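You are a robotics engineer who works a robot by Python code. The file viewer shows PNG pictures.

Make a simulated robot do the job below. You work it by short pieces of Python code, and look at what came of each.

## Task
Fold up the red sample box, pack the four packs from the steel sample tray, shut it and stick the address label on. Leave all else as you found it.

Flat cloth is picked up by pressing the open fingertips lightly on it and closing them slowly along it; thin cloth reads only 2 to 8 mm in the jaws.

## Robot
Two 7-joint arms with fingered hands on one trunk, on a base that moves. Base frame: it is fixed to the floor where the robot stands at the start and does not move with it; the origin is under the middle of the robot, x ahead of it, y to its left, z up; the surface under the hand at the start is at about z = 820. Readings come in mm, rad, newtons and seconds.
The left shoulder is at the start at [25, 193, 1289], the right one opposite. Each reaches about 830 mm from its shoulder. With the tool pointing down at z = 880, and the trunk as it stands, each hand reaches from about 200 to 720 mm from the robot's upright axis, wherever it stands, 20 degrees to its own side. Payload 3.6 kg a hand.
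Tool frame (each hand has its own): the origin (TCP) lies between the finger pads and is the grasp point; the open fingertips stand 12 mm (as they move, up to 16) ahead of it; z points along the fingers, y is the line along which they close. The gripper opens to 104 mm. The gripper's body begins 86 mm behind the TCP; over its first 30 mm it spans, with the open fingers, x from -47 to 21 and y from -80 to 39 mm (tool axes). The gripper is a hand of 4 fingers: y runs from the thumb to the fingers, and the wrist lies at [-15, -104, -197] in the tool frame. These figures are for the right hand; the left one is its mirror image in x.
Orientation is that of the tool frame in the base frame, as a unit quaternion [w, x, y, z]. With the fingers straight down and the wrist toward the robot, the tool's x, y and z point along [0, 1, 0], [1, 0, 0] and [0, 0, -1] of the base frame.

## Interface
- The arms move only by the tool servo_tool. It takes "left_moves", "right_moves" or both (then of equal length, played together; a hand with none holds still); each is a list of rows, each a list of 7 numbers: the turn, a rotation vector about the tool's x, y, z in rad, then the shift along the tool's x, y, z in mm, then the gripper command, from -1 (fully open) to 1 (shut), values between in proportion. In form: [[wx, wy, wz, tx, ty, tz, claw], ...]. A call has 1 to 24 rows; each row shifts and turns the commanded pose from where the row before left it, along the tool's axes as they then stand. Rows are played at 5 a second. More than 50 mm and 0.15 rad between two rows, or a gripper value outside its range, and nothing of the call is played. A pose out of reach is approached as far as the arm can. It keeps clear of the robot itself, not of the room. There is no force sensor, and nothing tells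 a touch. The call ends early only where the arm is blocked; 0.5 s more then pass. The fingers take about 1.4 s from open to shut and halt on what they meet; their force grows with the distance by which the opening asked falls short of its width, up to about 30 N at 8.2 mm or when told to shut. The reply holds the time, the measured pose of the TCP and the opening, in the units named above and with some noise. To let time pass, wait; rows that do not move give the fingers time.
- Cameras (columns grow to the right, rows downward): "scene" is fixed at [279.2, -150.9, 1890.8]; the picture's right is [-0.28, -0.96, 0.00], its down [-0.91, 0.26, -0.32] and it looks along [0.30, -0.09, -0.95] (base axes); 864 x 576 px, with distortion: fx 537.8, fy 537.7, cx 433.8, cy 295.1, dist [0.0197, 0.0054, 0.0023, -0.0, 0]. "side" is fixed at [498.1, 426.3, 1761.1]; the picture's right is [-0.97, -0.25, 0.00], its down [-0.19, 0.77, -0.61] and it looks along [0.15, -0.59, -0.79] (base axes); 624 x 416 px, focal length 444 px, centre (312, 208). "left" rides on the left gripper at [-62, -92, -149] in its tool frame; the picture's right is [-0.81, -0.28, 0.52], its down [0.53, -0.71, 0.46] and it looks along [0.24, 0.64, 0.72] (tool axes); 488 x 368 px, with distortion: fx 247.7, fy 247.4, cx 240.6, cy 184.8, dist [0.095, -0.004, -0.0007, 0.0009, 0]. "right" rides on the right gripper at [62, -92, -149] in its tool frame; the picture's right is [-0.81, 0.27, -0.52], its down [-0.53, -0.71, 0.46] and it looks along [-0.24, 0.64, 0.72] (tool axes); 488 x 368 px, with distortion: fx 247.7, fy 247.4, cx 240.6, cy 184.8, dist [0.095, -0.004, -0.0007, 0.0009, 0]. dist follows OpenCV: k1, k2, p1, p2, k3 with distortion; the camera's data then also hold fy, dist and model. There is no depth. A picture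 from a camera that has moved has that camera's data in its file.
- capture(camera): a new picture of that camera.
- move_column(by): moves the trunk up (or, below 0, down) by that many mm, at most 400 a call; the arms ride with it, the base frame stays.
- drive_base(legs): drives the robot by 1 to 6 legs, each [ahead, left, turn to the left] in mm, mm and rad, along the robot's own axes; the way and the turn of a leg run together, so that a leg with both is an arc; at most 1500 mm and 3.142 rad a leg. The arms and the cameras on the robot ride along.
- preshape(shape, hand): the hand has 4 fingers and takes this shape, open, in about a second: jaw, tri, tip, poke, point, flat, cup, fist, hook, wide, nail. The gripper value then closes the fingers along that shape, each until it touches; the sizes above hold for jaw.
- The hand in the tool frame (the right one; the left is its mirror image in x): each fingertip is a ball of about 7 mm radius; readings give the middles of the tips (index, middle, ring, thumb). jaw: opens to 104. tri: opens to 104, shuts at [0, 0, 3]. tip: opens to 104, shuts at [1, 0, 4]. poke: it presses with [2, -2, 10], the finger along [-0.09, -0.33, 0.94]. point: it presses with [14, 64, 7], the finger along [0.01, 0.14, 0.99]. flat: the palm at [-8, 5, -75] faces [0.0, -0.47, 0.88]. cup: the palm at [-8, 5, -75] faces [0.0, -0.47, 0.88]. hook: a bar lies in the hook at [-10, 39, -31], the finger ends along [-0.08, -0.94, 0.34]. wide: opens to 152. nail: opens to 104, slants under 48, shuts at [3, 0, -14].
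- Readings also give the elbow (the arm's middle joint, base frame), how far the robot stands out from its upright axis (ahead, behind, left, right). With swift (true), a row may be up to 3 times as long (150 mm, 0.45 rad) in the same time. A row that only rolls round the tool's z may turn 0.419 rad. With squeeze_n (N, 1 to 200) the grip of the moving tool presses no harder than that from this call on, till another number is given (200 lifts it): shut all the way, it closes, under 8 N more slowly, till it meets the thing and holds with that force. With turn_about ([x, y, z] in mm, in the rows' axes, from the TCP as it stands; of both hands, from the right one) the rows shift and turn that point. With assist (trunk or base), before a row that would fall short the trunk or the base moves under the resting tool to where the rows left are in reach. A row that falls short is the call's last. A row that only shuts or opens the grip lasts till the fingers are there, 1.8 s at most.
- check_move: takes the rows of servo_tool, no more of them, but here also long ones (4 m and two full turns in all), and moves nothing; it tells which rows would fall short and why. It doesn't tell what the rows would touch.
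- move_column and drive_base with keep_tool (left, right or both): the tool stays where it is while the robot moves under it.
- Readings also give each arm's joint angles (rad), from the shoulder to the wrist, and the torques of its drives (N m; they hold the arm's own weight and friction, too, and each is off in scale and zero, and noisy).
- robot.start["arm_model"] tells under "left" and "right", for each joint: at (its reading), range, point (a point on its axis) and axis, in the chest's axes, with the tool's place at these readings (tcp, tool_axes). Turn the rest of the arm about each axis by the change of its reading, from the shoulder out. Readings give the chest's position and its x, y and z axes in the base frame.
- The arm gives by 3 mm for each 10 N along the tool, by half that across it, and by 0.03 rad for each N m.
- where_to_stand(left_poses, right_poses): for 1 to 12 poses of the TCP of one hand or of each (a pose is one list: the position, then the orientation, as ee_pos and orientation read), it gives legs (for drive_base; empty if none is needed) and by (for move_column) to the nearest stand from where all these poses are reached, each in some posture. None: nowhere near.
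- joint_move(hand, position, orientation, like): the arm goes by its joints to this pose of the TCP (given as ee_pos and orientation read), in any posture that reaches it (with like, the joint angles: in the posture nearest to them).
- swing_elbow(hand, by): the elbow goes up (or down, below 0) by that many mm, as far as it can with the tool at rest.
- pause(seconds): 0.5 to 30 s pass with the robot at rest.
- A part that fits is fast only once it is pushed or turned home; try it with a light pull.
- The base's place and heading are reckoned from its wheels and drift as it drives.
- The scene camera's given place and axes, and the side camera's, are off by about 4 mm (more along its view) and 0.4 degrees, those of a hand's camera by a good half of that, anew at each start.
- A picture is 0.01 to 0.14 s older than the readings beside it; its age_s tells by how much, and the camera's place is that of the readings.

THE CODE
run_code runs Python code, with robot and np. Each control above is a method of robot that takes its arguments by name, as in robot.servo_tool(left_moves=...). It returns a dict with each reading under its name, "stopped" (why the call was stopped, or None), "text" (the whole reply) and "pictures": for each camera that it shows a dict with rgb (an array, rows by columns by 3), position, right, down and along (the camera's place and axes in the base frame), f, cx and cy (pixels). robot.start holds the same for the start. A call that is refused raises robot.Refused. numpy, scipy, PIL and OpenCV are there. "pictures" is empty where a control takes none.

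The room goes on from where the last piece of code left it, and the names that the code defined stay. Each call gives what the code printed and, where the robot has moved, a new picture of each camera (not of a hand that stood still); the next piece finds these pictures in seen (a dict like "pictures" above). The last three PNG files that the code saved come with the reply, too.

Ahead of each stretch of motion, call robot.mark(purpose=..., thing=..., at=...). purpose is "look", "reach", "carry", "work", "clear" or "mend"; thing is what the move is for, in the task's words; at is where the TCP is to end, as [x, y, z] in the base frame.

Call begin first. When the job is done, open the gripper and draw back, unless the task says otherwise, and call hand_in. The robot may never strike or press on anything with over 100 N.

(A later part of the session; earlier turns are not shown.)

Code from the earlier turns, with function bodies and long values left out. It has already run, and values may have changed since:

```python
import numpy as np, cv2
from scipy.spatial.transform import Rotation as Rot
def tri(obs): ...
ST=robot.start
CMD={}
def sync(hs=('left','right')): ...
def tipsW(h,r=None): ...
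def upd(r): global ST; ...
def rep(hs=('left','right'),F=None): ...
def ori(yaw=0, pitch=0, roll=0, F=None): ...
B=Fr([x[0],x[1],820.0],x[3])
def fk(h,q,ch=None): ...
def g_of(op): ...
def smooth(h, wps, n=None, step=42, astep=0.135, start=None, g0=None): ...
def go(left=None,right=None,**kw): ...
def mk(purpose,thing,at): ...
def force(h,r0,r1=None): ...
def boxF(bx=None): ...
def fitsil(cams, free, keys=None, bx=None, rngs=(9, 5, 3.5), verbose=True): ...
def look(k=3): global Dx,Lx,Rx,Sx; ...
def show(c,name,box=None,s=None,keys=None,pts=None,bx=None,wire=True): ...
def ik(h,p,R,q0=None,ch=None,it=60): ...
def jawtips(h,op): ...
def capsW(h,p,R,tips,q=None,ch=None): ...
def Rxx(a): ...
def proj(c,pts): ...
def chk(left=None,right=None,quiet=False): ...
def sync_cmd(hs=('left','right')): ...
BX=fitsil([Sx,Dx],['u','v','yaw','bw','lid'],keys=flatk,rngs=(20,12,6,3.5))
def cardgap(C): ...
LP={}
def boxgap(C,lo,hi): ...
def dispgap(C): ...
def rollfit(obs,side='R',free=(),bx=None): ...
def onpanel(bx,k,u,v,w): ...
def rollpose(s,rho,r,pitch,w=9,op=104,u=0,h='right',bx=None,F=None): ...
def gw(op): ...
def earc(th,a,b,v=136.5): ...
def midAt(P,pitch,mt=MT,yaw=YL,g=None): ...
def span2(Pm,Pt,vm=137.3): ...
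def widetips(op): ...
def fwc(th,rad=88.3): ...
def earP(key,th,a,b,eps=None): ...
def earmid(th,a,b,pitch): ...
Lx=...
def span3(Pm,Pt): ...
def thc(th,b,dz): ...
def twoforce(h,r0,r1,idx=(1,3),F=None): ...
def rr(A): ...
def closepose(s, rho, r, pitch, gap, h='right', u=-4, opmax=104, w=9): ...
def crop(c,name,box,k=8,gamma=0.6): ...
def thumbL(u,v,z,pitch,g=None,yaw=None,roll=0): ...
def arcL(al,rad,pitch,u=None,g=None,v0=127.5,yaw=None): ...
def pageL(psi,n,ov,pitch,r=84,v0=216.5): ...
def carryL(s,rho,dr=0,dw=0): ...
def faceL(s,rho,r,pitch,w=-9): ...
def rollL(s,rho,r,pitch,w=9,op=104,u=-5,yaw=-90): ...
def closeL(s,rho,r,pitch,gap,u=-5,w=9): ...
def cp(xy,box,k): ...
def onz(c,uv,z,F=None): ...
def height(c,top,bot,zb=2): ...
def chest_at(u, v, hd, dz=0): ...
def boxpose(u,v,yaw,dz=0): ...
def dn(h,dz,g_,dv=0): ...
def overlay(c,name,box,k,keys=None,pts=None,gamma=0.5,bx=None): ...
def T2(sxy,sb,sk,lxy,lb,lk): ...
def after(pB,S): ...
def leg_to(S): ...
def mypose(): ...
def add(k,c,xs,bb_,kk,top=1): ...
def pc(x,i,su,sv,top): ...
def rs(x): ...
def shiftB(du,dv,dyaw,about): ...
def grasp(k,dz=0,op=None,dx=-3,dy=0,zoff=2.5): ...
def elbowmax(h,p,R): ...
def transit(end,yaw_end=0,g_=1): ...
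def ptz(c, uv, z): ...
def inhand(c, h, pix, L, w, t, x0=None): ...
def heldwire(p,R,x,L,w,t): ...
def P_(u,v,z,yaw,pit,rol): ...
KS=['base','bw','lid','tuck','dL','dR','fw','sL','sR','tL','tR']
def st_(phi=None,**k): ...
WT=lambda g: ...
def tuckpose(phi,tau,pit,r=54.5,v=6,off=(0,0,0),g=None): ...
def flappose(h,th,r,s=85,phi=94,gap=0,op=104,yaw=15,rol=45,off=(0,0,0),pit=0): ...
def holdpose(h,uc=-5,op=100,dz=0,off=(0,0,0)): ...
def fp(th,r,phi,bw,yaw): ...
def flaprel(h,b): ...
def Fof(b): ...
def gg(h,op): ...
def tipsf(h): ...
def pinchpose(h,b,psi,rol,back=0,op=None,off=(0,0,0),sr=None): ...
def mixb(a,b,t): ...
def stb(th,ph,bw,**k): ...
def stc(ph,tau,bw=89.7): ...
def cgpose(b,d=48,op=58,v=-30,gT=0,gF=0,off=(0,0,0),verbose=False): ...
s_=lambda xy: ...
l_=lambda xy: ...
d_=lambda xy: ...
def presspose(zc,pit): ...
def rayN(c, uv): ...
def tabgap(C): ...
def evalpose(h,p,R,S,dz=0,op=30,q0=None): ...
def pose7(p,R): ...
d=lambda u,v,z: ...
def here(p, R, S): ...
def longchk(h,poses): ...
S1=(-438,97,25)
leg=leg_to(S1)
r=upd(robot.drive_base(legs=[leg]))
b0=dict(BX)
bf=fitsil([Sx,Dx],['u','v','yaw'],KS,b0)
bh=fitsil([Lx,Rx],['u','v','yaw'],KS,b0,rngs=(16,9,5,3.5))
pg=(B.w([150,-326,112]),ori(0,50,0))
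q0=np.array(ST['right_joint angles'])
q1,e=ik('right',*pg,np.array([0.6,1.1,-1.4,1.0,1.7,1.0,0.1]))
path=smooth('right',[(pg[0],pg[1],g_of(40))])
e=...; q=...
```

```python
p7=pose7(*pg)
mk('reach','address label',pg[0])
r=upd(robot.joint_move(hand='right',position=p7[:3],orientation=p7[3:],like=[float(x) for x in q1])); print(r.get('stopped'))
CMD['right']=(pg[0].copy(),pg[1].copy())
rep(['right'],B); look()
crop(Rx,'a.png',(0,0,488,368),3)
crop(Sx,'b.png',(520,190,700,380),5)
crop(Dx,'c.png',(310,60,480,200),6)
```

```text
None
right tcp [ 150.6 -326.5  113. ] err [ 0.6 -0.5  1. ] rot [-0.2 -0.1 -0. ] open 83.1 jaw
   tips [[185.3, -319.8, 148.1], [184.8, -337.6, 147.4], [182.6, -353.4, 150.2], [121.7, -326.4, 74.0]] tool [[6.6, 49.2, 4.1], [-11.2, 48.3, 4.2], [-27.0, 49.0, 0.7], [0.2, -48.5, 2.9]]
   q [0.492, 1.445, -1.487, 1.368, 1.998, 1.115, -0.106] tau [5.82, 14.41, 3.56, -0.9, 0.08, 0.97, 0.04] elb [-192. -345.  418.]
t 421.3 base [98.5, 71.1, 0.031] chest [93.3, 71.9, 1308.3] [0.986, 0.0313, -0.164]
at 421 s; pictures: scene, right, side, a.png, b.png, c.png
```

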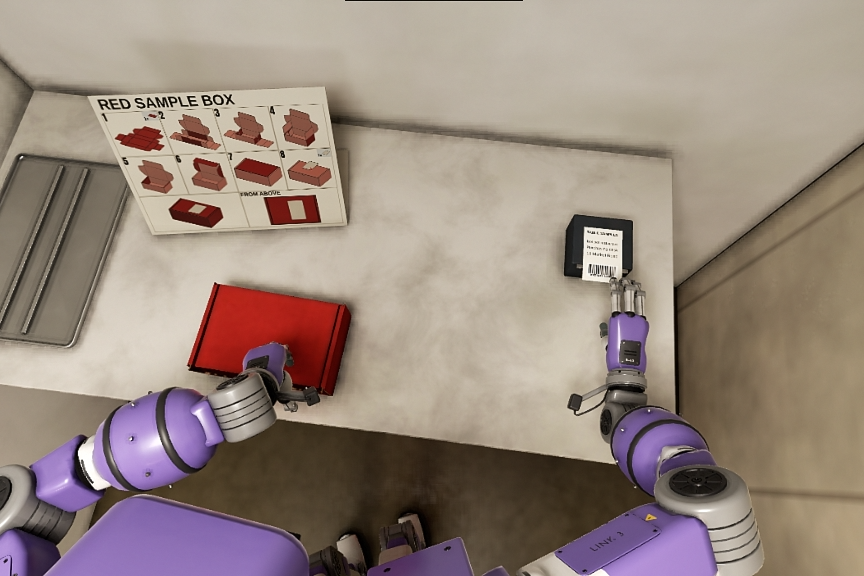

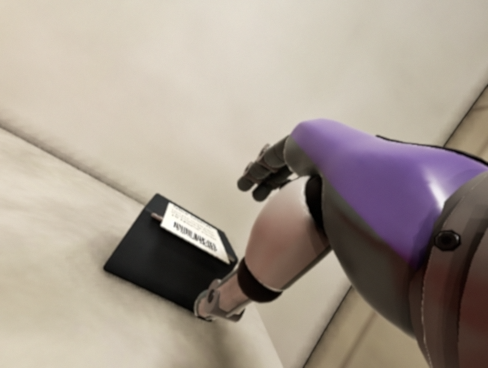

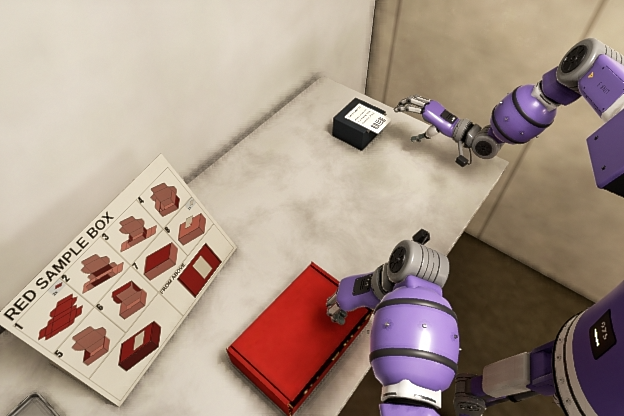

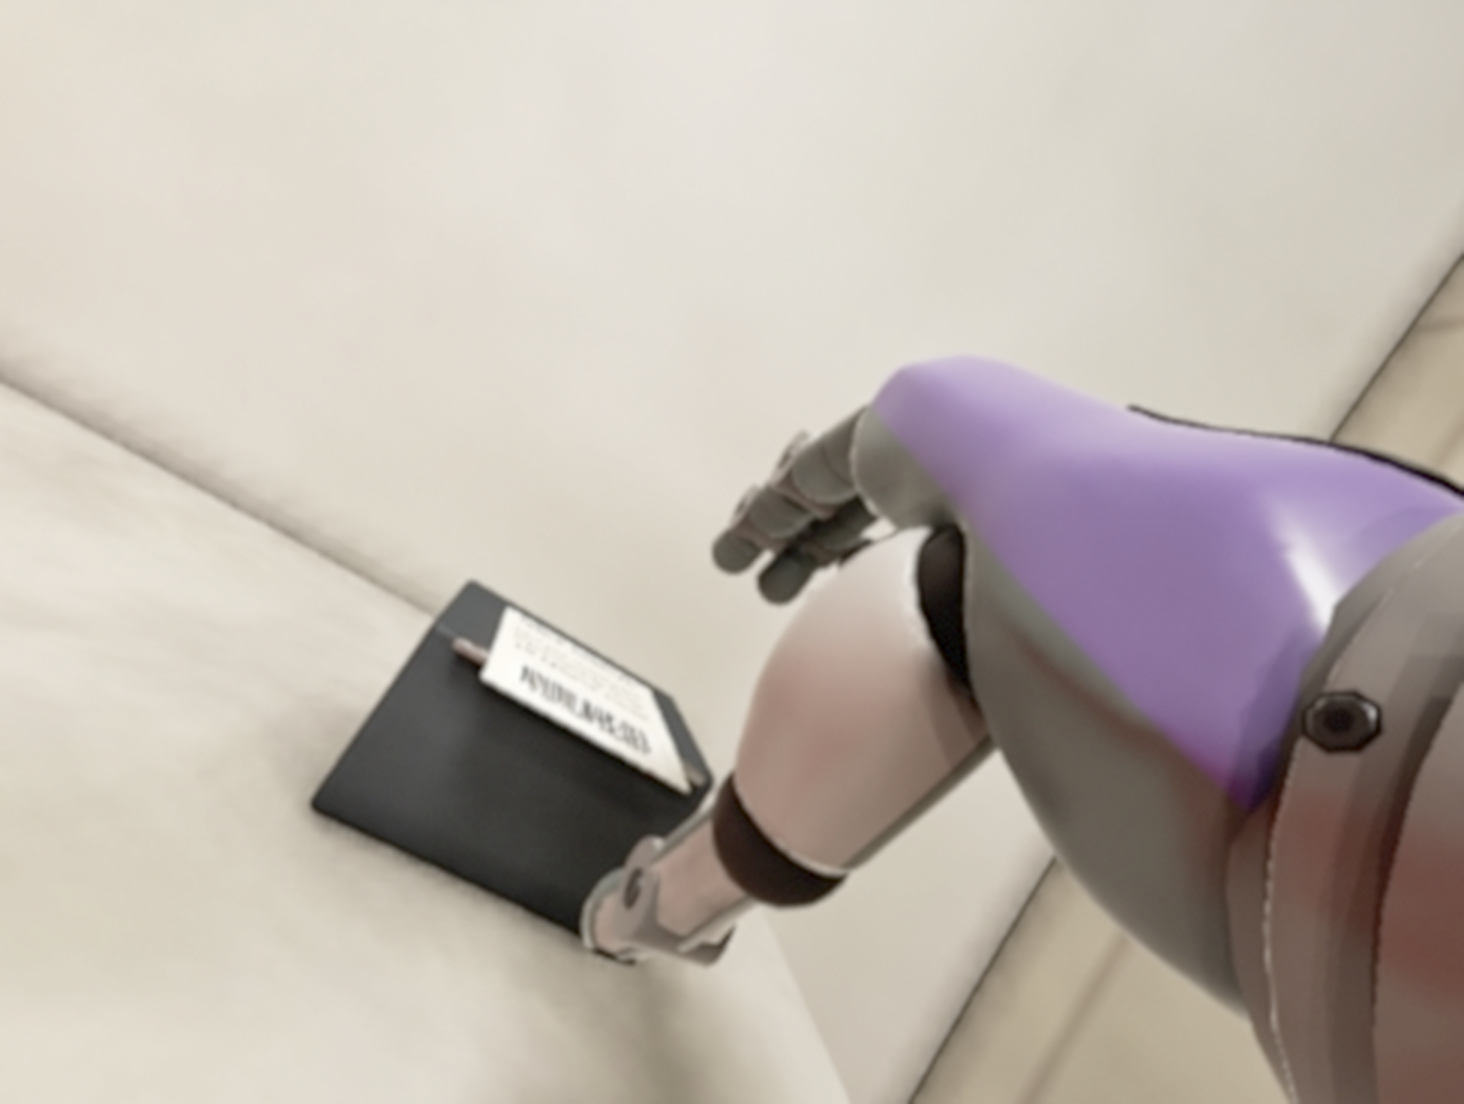

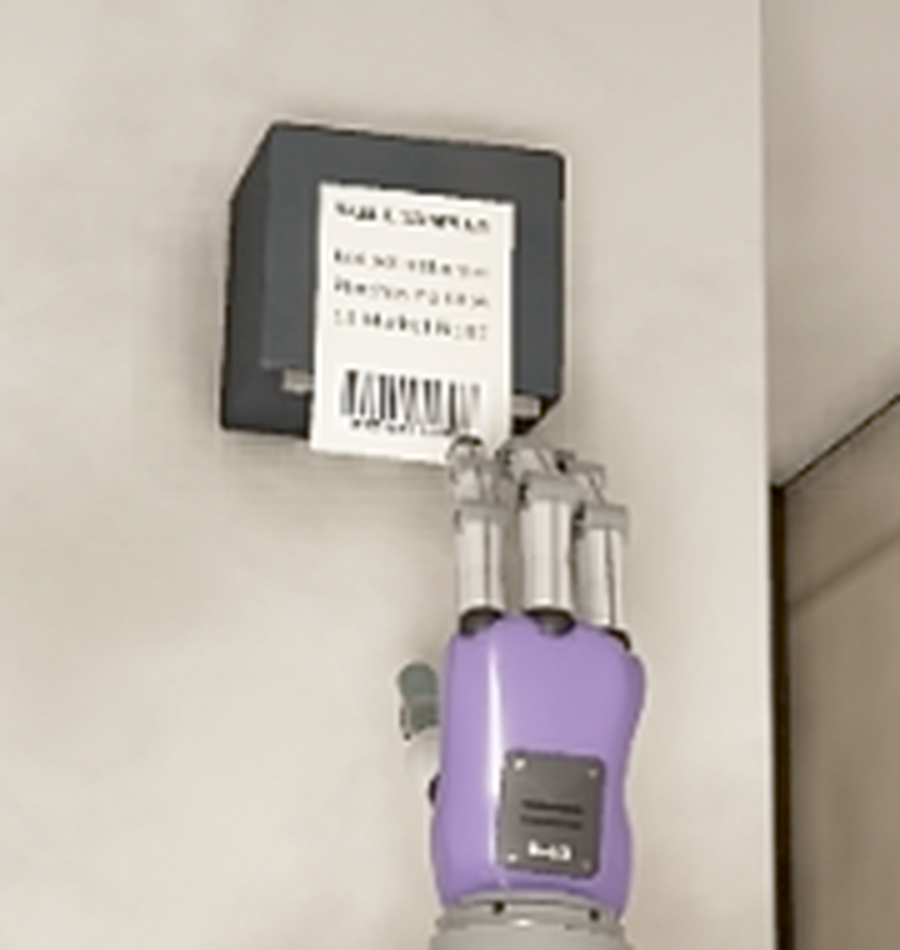

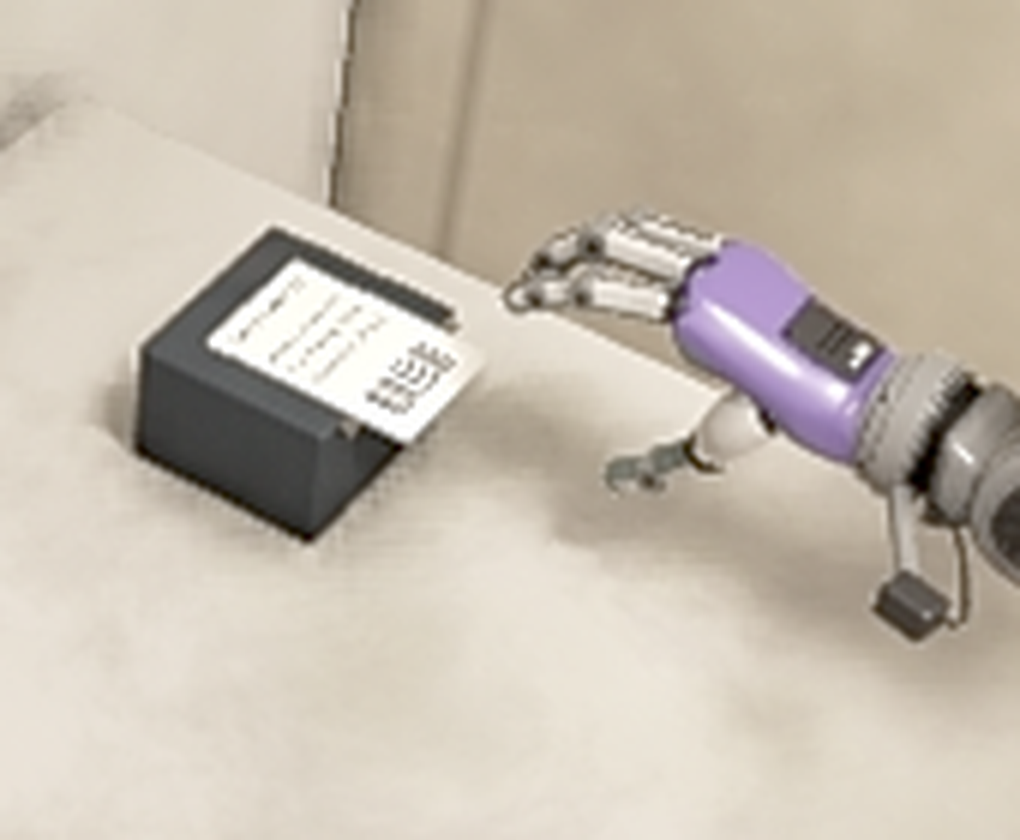

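```python
crop(Rx,'a.png',(95,180,255,330),8,0.8)
def marks(c,name,box,k,pts):
    from PIL import Image,ImageDraw
    crop(c,name,box,k,0.8); im=Image.open(name).convert('RGB'); dr=ImageDraw.Draw(im)
    for p in pts:
        uv=np.array(proj(c,np.array(p))).ravel()[:2]; x,y=(uv+0.5-np.array(box[:2]))*k
        dr.ellipse([x-4,y-4,x+4,y+4],outline=(0,255,0),width=2)
    im.save(name)
pts=[B.w(v) for v in LP.values()]+list(tipsW('right'))
marks(Rx,'a.png',(95,170,275,330),8,pts)
marks(Sx,'b.png',(555,205,655,345),9,pts)
marks(Dx,'c.png',(325,90,445,155),11,pts)
```

```text
at 421 s; pictures: a.png, b.png, c.png
```

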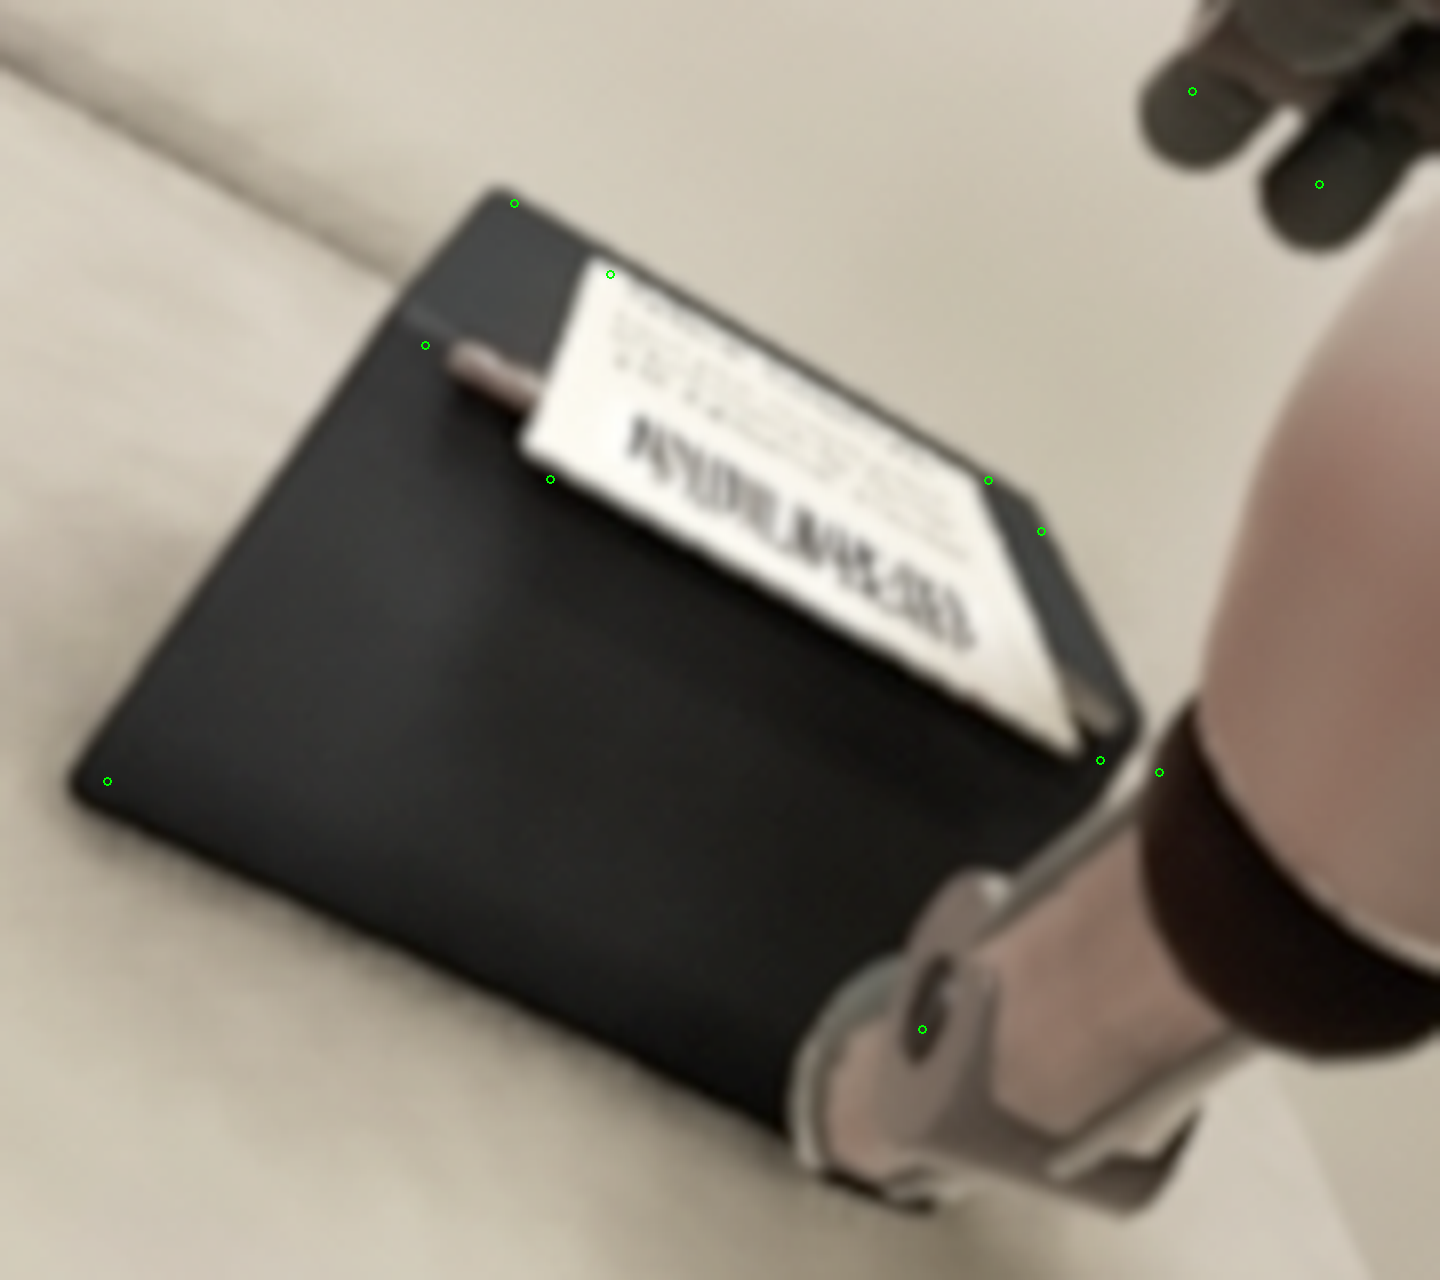

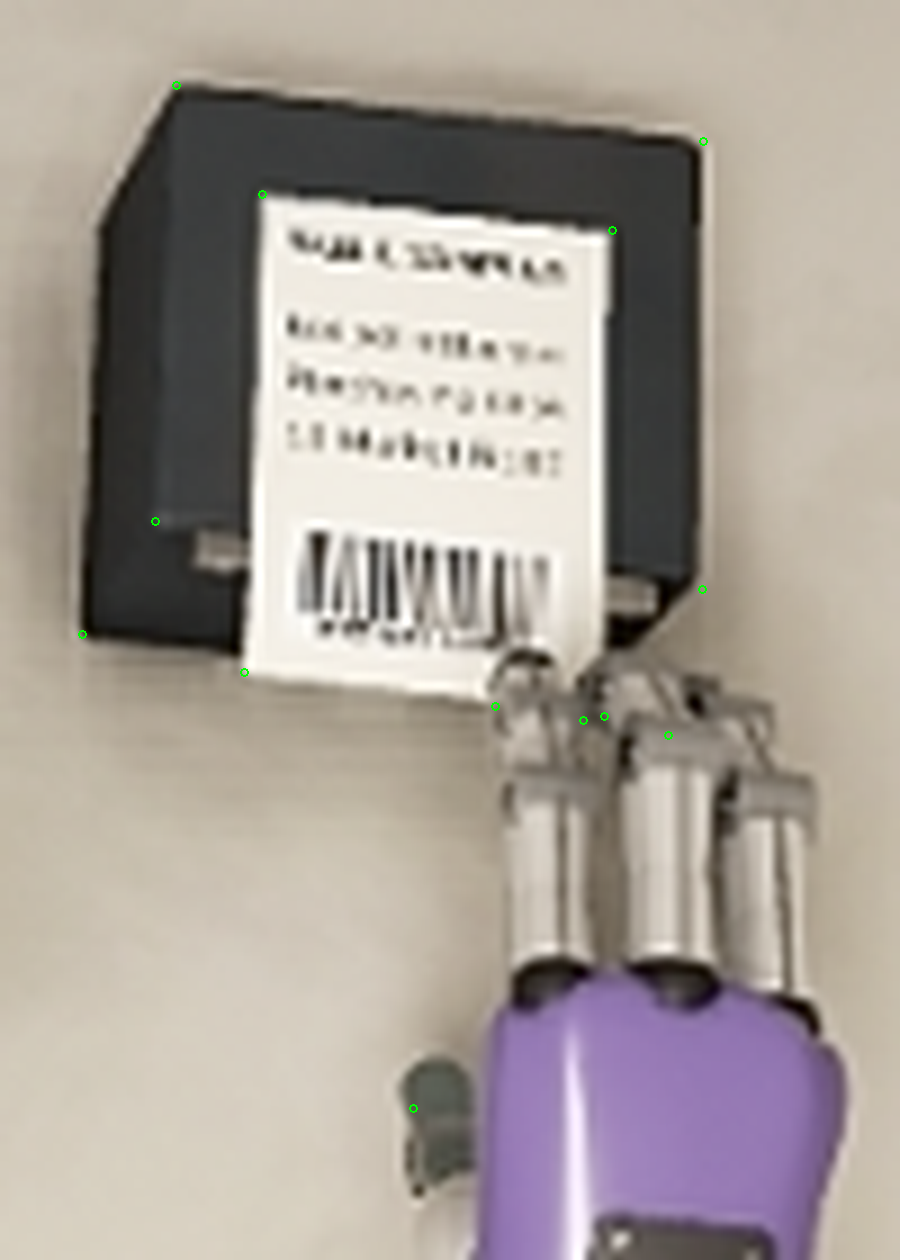

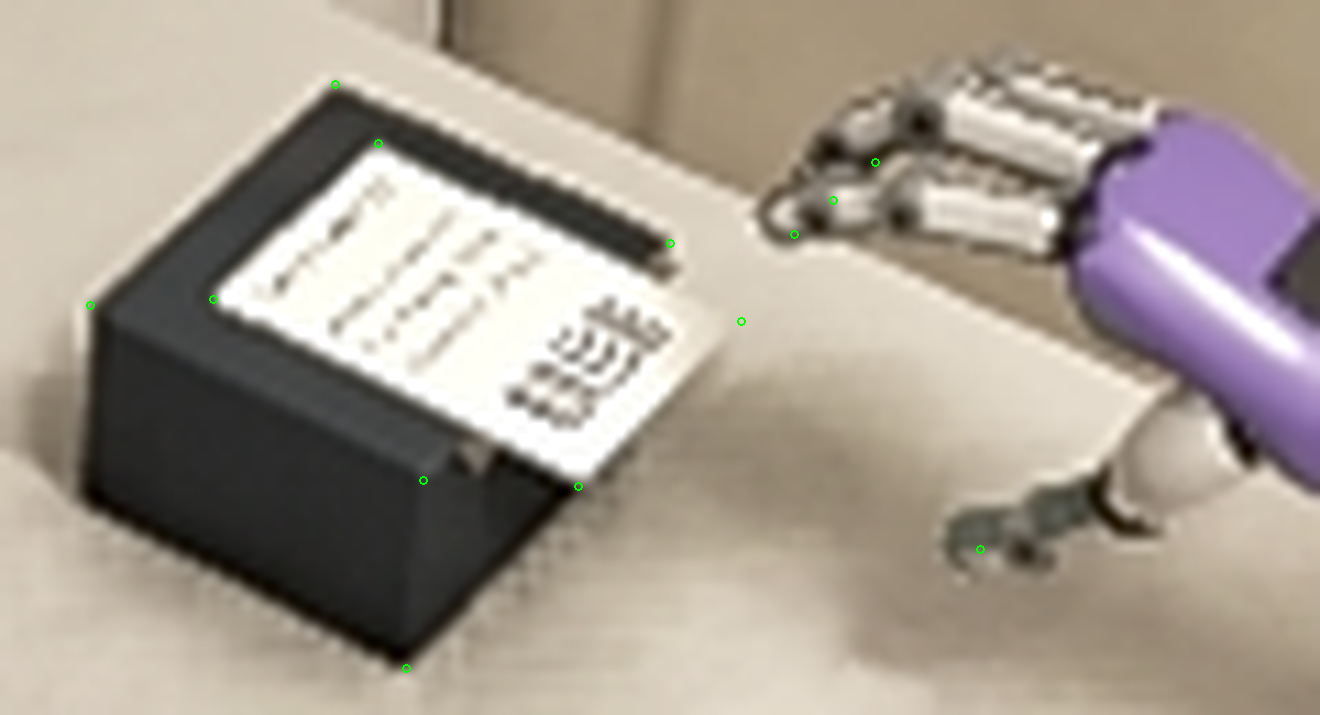

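```python
bS=np.array((555,205)); bD=np.array((325,90)); bR=np.array((95,170))
T=tipsW('right'); offs=[]
for nm,s_,d_,t in (('thumb',(436,1090),(972,535),T[3]),('index',(523,683),(787,215),T[0])):
    p,res=tri([(Sx,*cp(s_,bS,9)),(Dx,*cp(d_,bD,11))]); print(nm,(B.l(p)-B.l(t)).round(1),res); offs.append(B.l(p)-B.l(t))
# label corners from scene at z=71
LC={k:onz(Sx,cp(v,bS,9),71) for k,v in dict(bl=(262,194),br=(612,231),fl=(244,672)).items()}
LC['fr']=onz(Sx,cp((803,948),np.array((555,205)),12),71)
print({k:np.round(v,1) for k,v in LC.items()})
obs=dict(bl=(593,258),br=(975,478),fr=(1082,757),fl=(519,446))
from scipy.optimize import least_squares
def res(x):
    r=[]
    for k,uv in obs.items():
        c=np.array([274,-326,0]); p=Rot.from_euler('z',x[3],degrees=True).apply(np.array([*LC[k][:2],71.])-c)+c+x[:3]
        r+=list(proj(Rx,B.w(p))[0]-cp(uv,bR,8))
    return np.array(r)
so=least_squares(lambda x:np.r_[res(x),x[3]*0.5],np.zeros(4)); print(so.x.round(1),so.fun.round(1))
print('table point',onz(Rx,cp((66,790),bR,8),0),onz(Sx,cp((82,634),bS,9),0))
```

```text
thumb [ 5.  -5.2 -1.9] [array([-0. ,  0.1]), array([-0., -0.])]
index [ 5.5 -5.5 -0.3] [array([-0. ,  0.1]), array([-0.1, -0. ])]
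{'bl': array([ 333. , -287.3,   71. ]), 'br': array([ 333.4, -365.5,   71. ]), 'fl': array([ 216.9, -287.9,   71. ]), 'fr': array([ 217.6, -365.3,   71. ])}
[-10.2   5.5   3.6  -0.1] [-0.8  0.4 -0.3  1.2  0.4 -0.3  0.4 -0.8 -0. ]
table point [ 246.58  -262.919    0.   ] [ 249.995 -266.703    0.   ]
at 421 s; pictures: none, as the robot has not moved
```

```python
PIT=59
Rk=ori(0,PIT,0); pinch=B.w([223.5,-321,72.5]); pk0=pinch-Rk@np.array([0,-2.5,2.8])
print(B.l(pk0))
path=smooth('right',[(pk0+B.R@[-32,0,5],ori(0,PIT-2,0),g_of(36)),(pk0,Rk,g_of(28))],step=20)
q=None
for p,R,g in path:
    q,e=ik('right',p,R,q); tt=jawtips('right',52*(1-g)); C=capsW('right',p,R,tt,q)
    print(B.l(p+tt@R.T)[[0,3]].round(0).tolist(),round(e),q.round(2),'tab',tabgap(C),'lab',boxgap(C,(212,-361,72),(329,-282,73)),'disp',boxgap(C,(237,-384,0),(356,-260,71)))
chk(right=path)
```

```text
[ 222.388 -321.      76.085]
[[187.0, -319.0, 136.0], [131.0, -325.0, 67.0]] 0 [ 0.49  1.39 -1.49  1.3   1.99  1.13 -0.09] tab 59 lab (59, 'm2') disp (73, 'm2')
[[194.0, -317.0, 119.0], [149.0, -323.0, 60.0]] 0 [ 0.5   1.31 -1.48  1.18  1.96  1.15 -0.06] tab 52 lab (41, 'm2') disp (56, 'm2')
[[202.0, -316.0, 105.0], [169.0, -322.0, 57.0]] 0 [ 0.52  1.22 -1.48  1.04  1.93  1.15 -0.01] tab 49 lab (25, 'm2') disp (40, 'm2')
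[[214.0, -315.0, 97.0], [187.0, -321.0, 57.0]] 0 [ 0.54  1.15 -1.48  0.92  1.9   1.14  0.04] tab 45 lab (16, 'i2') disp (27, 'm2')
[[229.0, -315.0, 93.0], [205.0, -321.0, 55.0]] 0 [ 0.58  1.08 -1.48  0.77  1.86  1.11  0.1 ] tab 38 lab (10, 't2') disp (15, 'm2')
[[236.0, -315.0, 92.0], [213.0, -321.0, 56.0]] 0 [ 0.6   1.04 -1.49  0.7   1.84  1.1   0.14] tab 36 lab (8, 't2') disp (13, 'i2')
every row is in reach
at 421 s; pictures: scene, side
```

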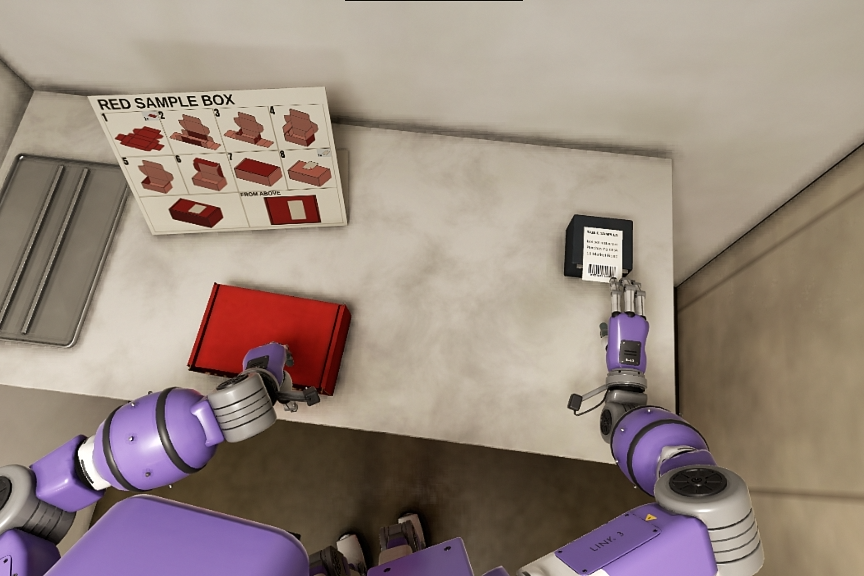

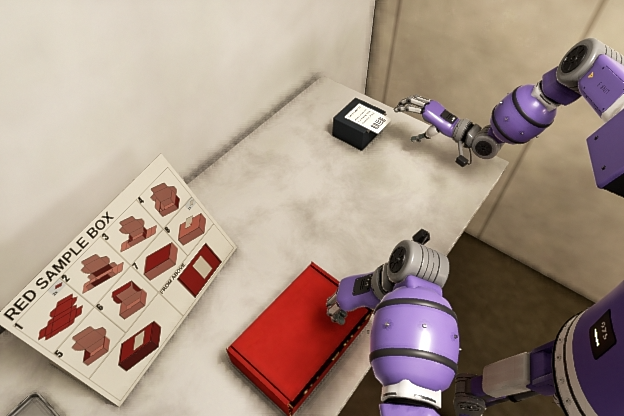

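```python
Rx_pre=Rx
mk('reach','address label',pk0)
go(right=path)
rep(['right'],B); look()
LH={k:np.array([*LC[k][:2],71.])+[-5,5.3,1.5] for k in LC}
pts=[B.w(v) for v in LH.values()]+list(tipsW('right'))
marks(Rx,'a.png',(120,140,330,310),7,pts)
crop(Sx,'b.png',(555,205,655,345),9,0.8)
crop(Dx,'c.png',(325,90,445,155),11,0.8)
```

```text
right tcp [ 221.5 -319.5   76.7] err [-0.9  1.5  0.6] rot [ 0.2  0.3 -0.2] open 26.6 jaw
   tips [[235.0, -313.4, 92.3], [235.9, -330.6, 92.8], [233.4, -346.8, 95.1], [213.0, -319.5, 56.9]] tool [[6.2, 20.3, 3.4], [-11.0, 21.3, 3.9], [-27.2, 22.0, 0.7], [0.0, -21.4, 3.0]]
   q [0.583, 1.045, -1.449, 0.712, 1.827, 1.087, 0.126] tau [7.77, 14.33, 2.76, -1.75, 0.35, 1.02, 0.0] elb [-163. -272.  318.]
t 423.1 base [98.5, 71.1, 0.031] chest [93.3, 71.9, 1308.3] [0.986, 0.0313, -0.164]
at 423 s; pictures: scene, right, side, a.png, b.png, c.png
```

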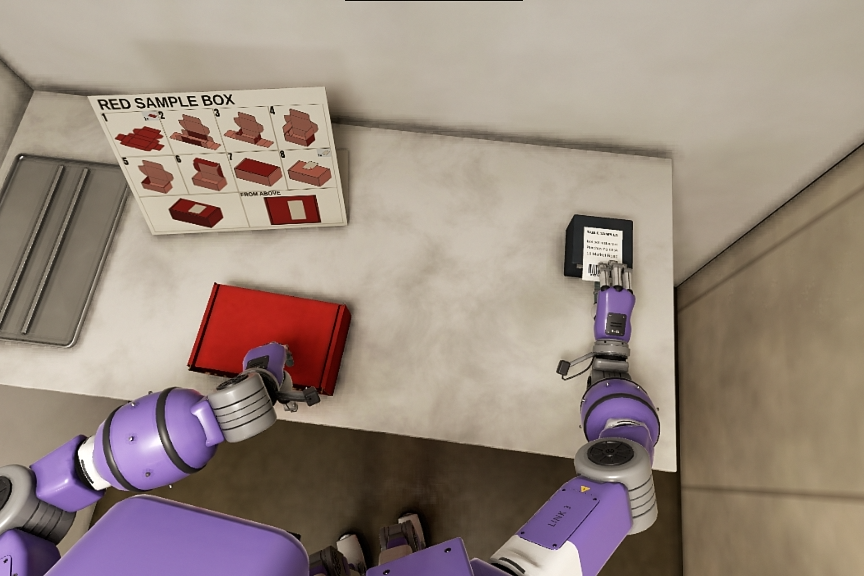

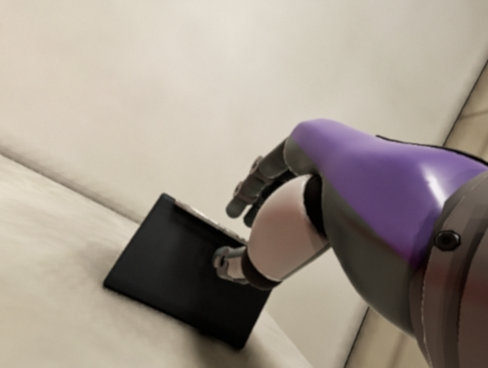

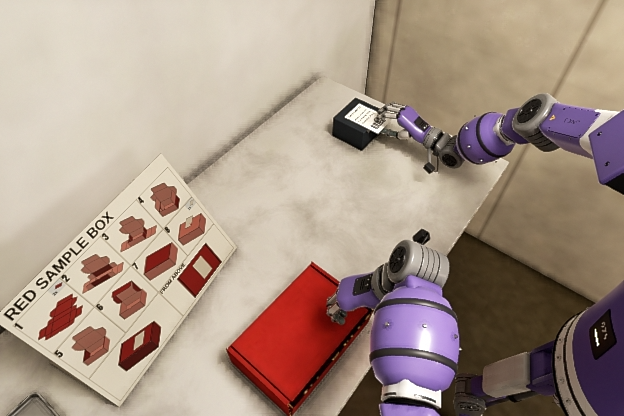

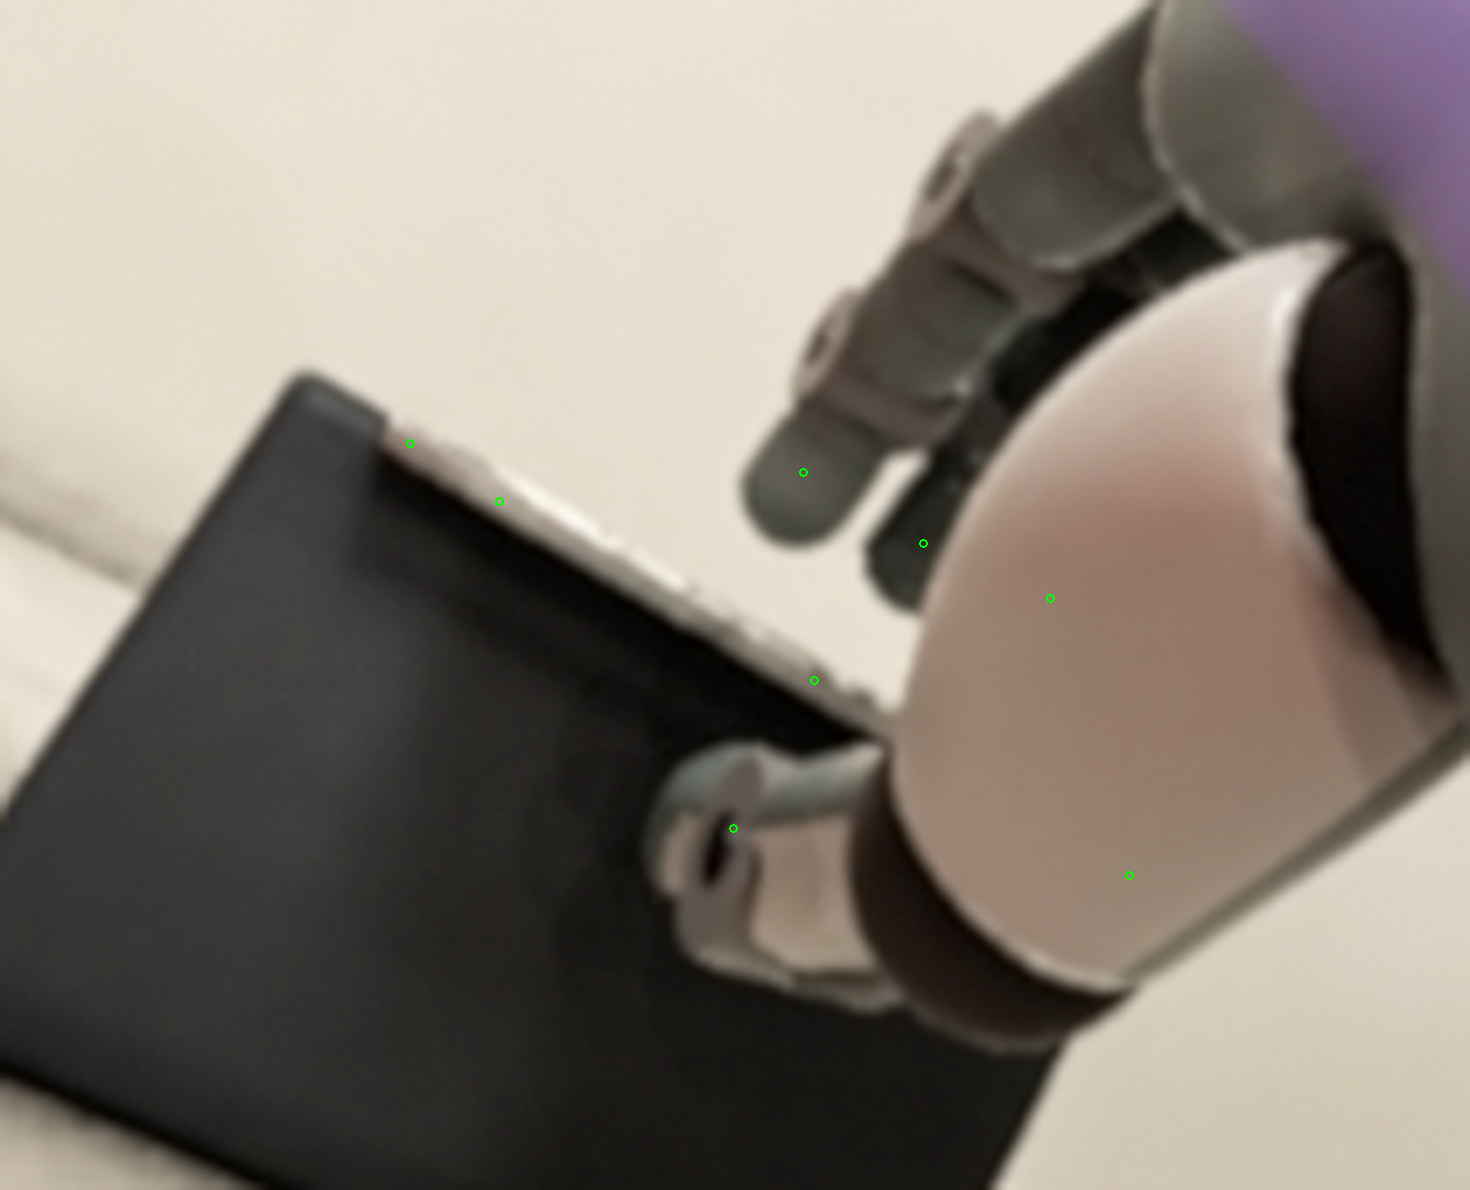

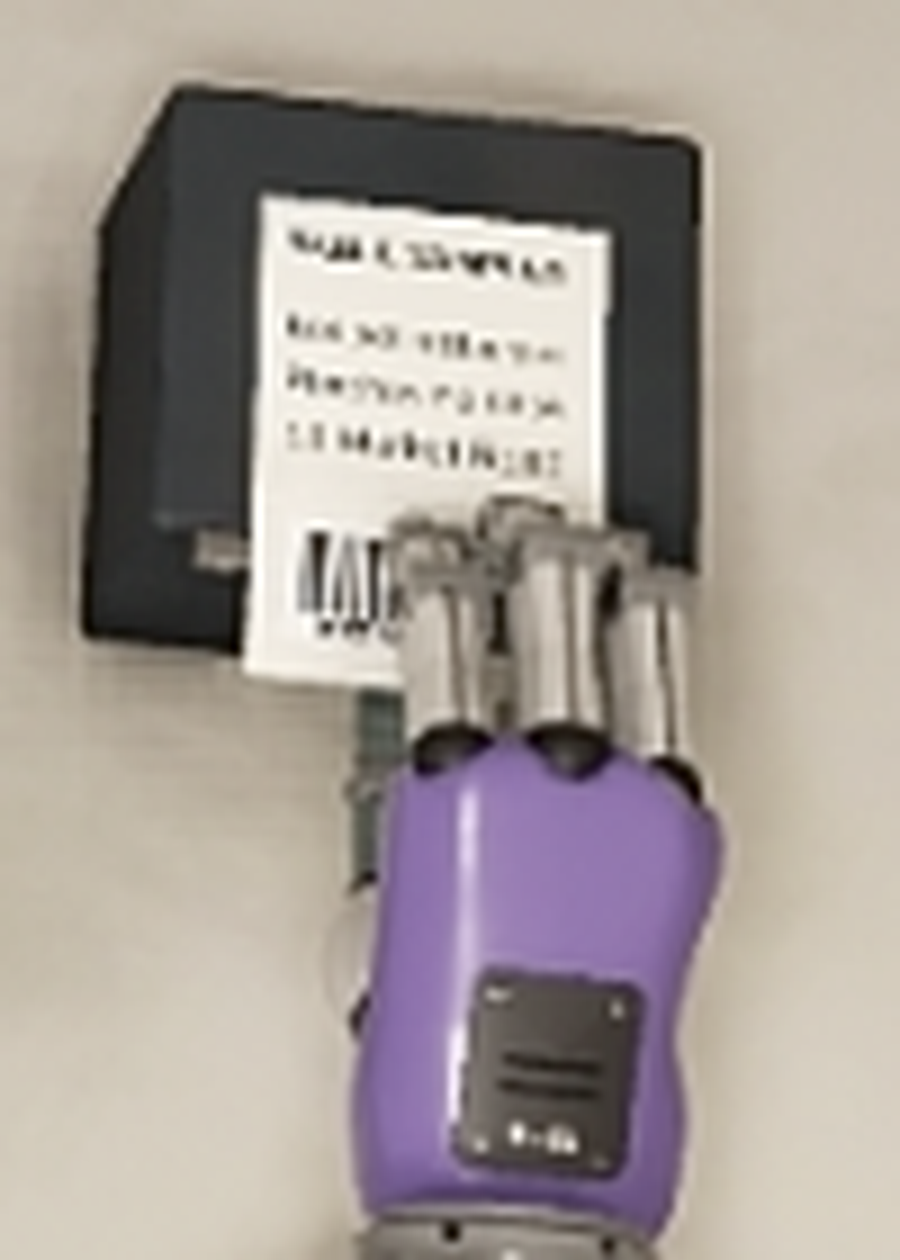

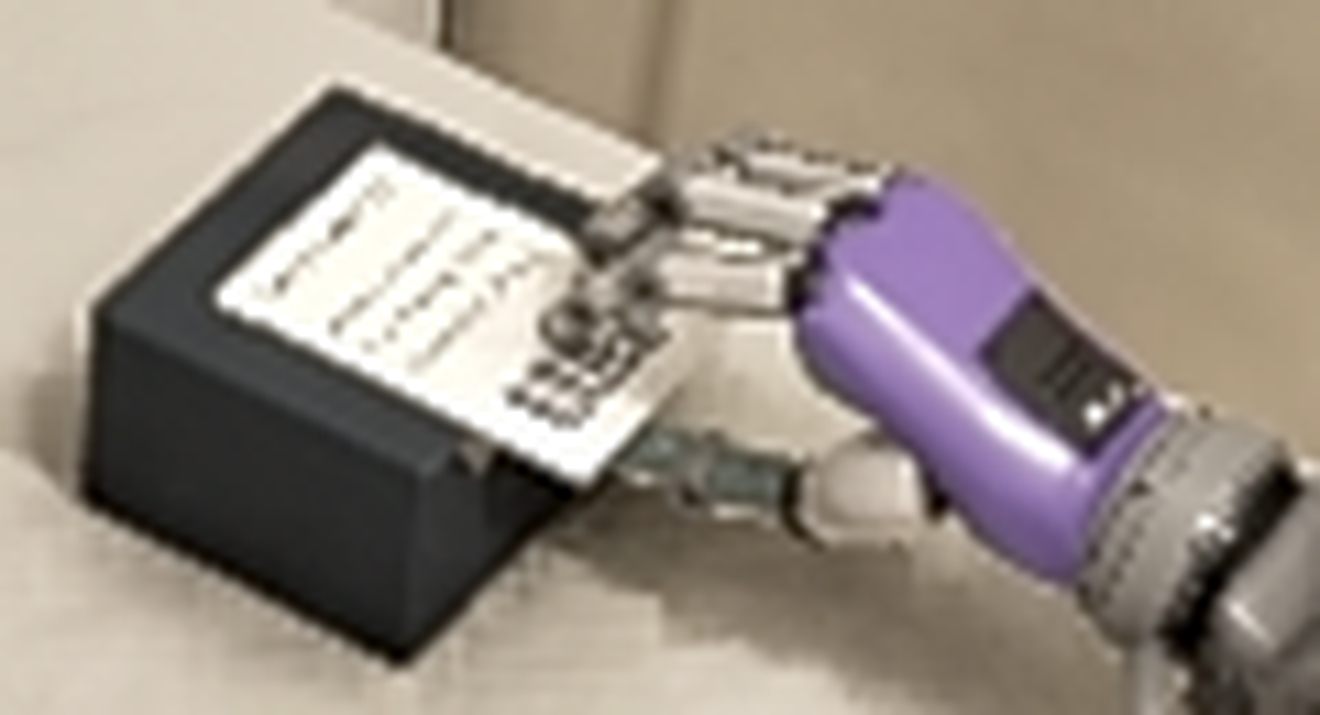

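```python
b2=np.array((120,140))
p,res=tri([(Rx_pre,*cp((519,446),bR,8)),(Rx,*cp((497,470),b2,7))]); print('fl',B.l(p).round(1),res)
p,res=tri([(Rx_pre,*cp((402,305),bR,8)),(Rx,*cp((298,375),b2,7))]); print('d_fl',B.l(p).round(1),res)
p,res=tri([(Rx_pre,*cp((447,362),bR,8)),(Rx,*cp((380,440),b2,7))]); print('bar',B.l(p).round(1),res)
p,res=tri([(Rx_pre,*cp((66,790),bR,8)),(Rx,102.5,286)]); print('d_fl0',B.l(p).round(1),res)
print(onz(Rx,(102.5,286),0),onz(Rx,(240,350.5),0))
T=tipsW('right')
p,res=tri([(Sx,*cp((428,545),bS,9)),(Dx,*cp((570,330),bD,11))]); print('index',(B.l(p)-B.l(T[0])).round(1),res)
print(onz(Sx,cp((195,570),bS,9),70))
```

```text
fl [ 205.3 -281.2   74.6] [array([-1., -1.]), array([1.4, 1.3])]
d_fl [ 241. -262.   73.] [array([-0.7, -0.5]), array([0.9, 0.7])]
bar [ 232.  -271.4   71.7] [array([0.1, 0.1]), array([-0.2, -0.2])]
d_fl0 [ 256.3 -263.1   -5. ] [array([0.3, 0.3]), array([-0.4, -0.4])]
[ 242.507 -263.17     0.   ] [ 240.313 -378.174    0.   ]
index [10.3 -9.8 -8.5] [array([-0. ,  0.5]), array([-0.3, -0.2])]
[ 240.034 -276.492   70.   ]
at 423 s; pictures: none, as the robot has not moved
```

```python
r0=dict(ST)
p,R=CMD['right']; p1=p+B.R@[0.3,-0.8,0.8]
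mk('reach','address label',p1)
go(right=[(p1,R,g_of(18)),(p1,R,1.0),(p1,R,1.0)],squeeze_n=8)
rep(['right'],B); print(force('right',r0)); look()
marks(Rx,'a.png',(120,140,330,310),7,list(tipsW('right')))
crop(Sx,'b.png',(555,205,655,345),9,0.8)
crop(Dx,'c.png',(325,90,445,155),11,0.8)
```

```text
right tcp [ 222.4 -319.9   79.3] err [-0.3  1.9  2.4] rot [-0.  -0.1 -0.2] open 2.9 jaw
   tips [[229.6, -314.5, 81.9], [230.0, -330.4, 83.3], [224.6, -347.4, 82.4], [219.5, -319.6, 70.8]] tool [[5.4, 5.9, 4.8], [-10.5, 7.3, 4.5], [-27.5, 3.8, 0.4], [0.3, -8.8, 1.9]]
   q [0.583, 1.049, -1.447, 0.716, 1.827, 1.091, 0.122] tau [5.56, 12.05, 1.33, -1.4, 0.2, 0.0, 0.06] elb [-166. -274.  321.]
t 425.3 base [98.5, 71.1, 0.031] chest [93.1, 72.2, 1308.3] [0.986, 0.0312, -0.1637]
[ 0.9 -0.1  4.6]
at 425 s; pictures: scene, right, side, a.png, b.png, c.png
```

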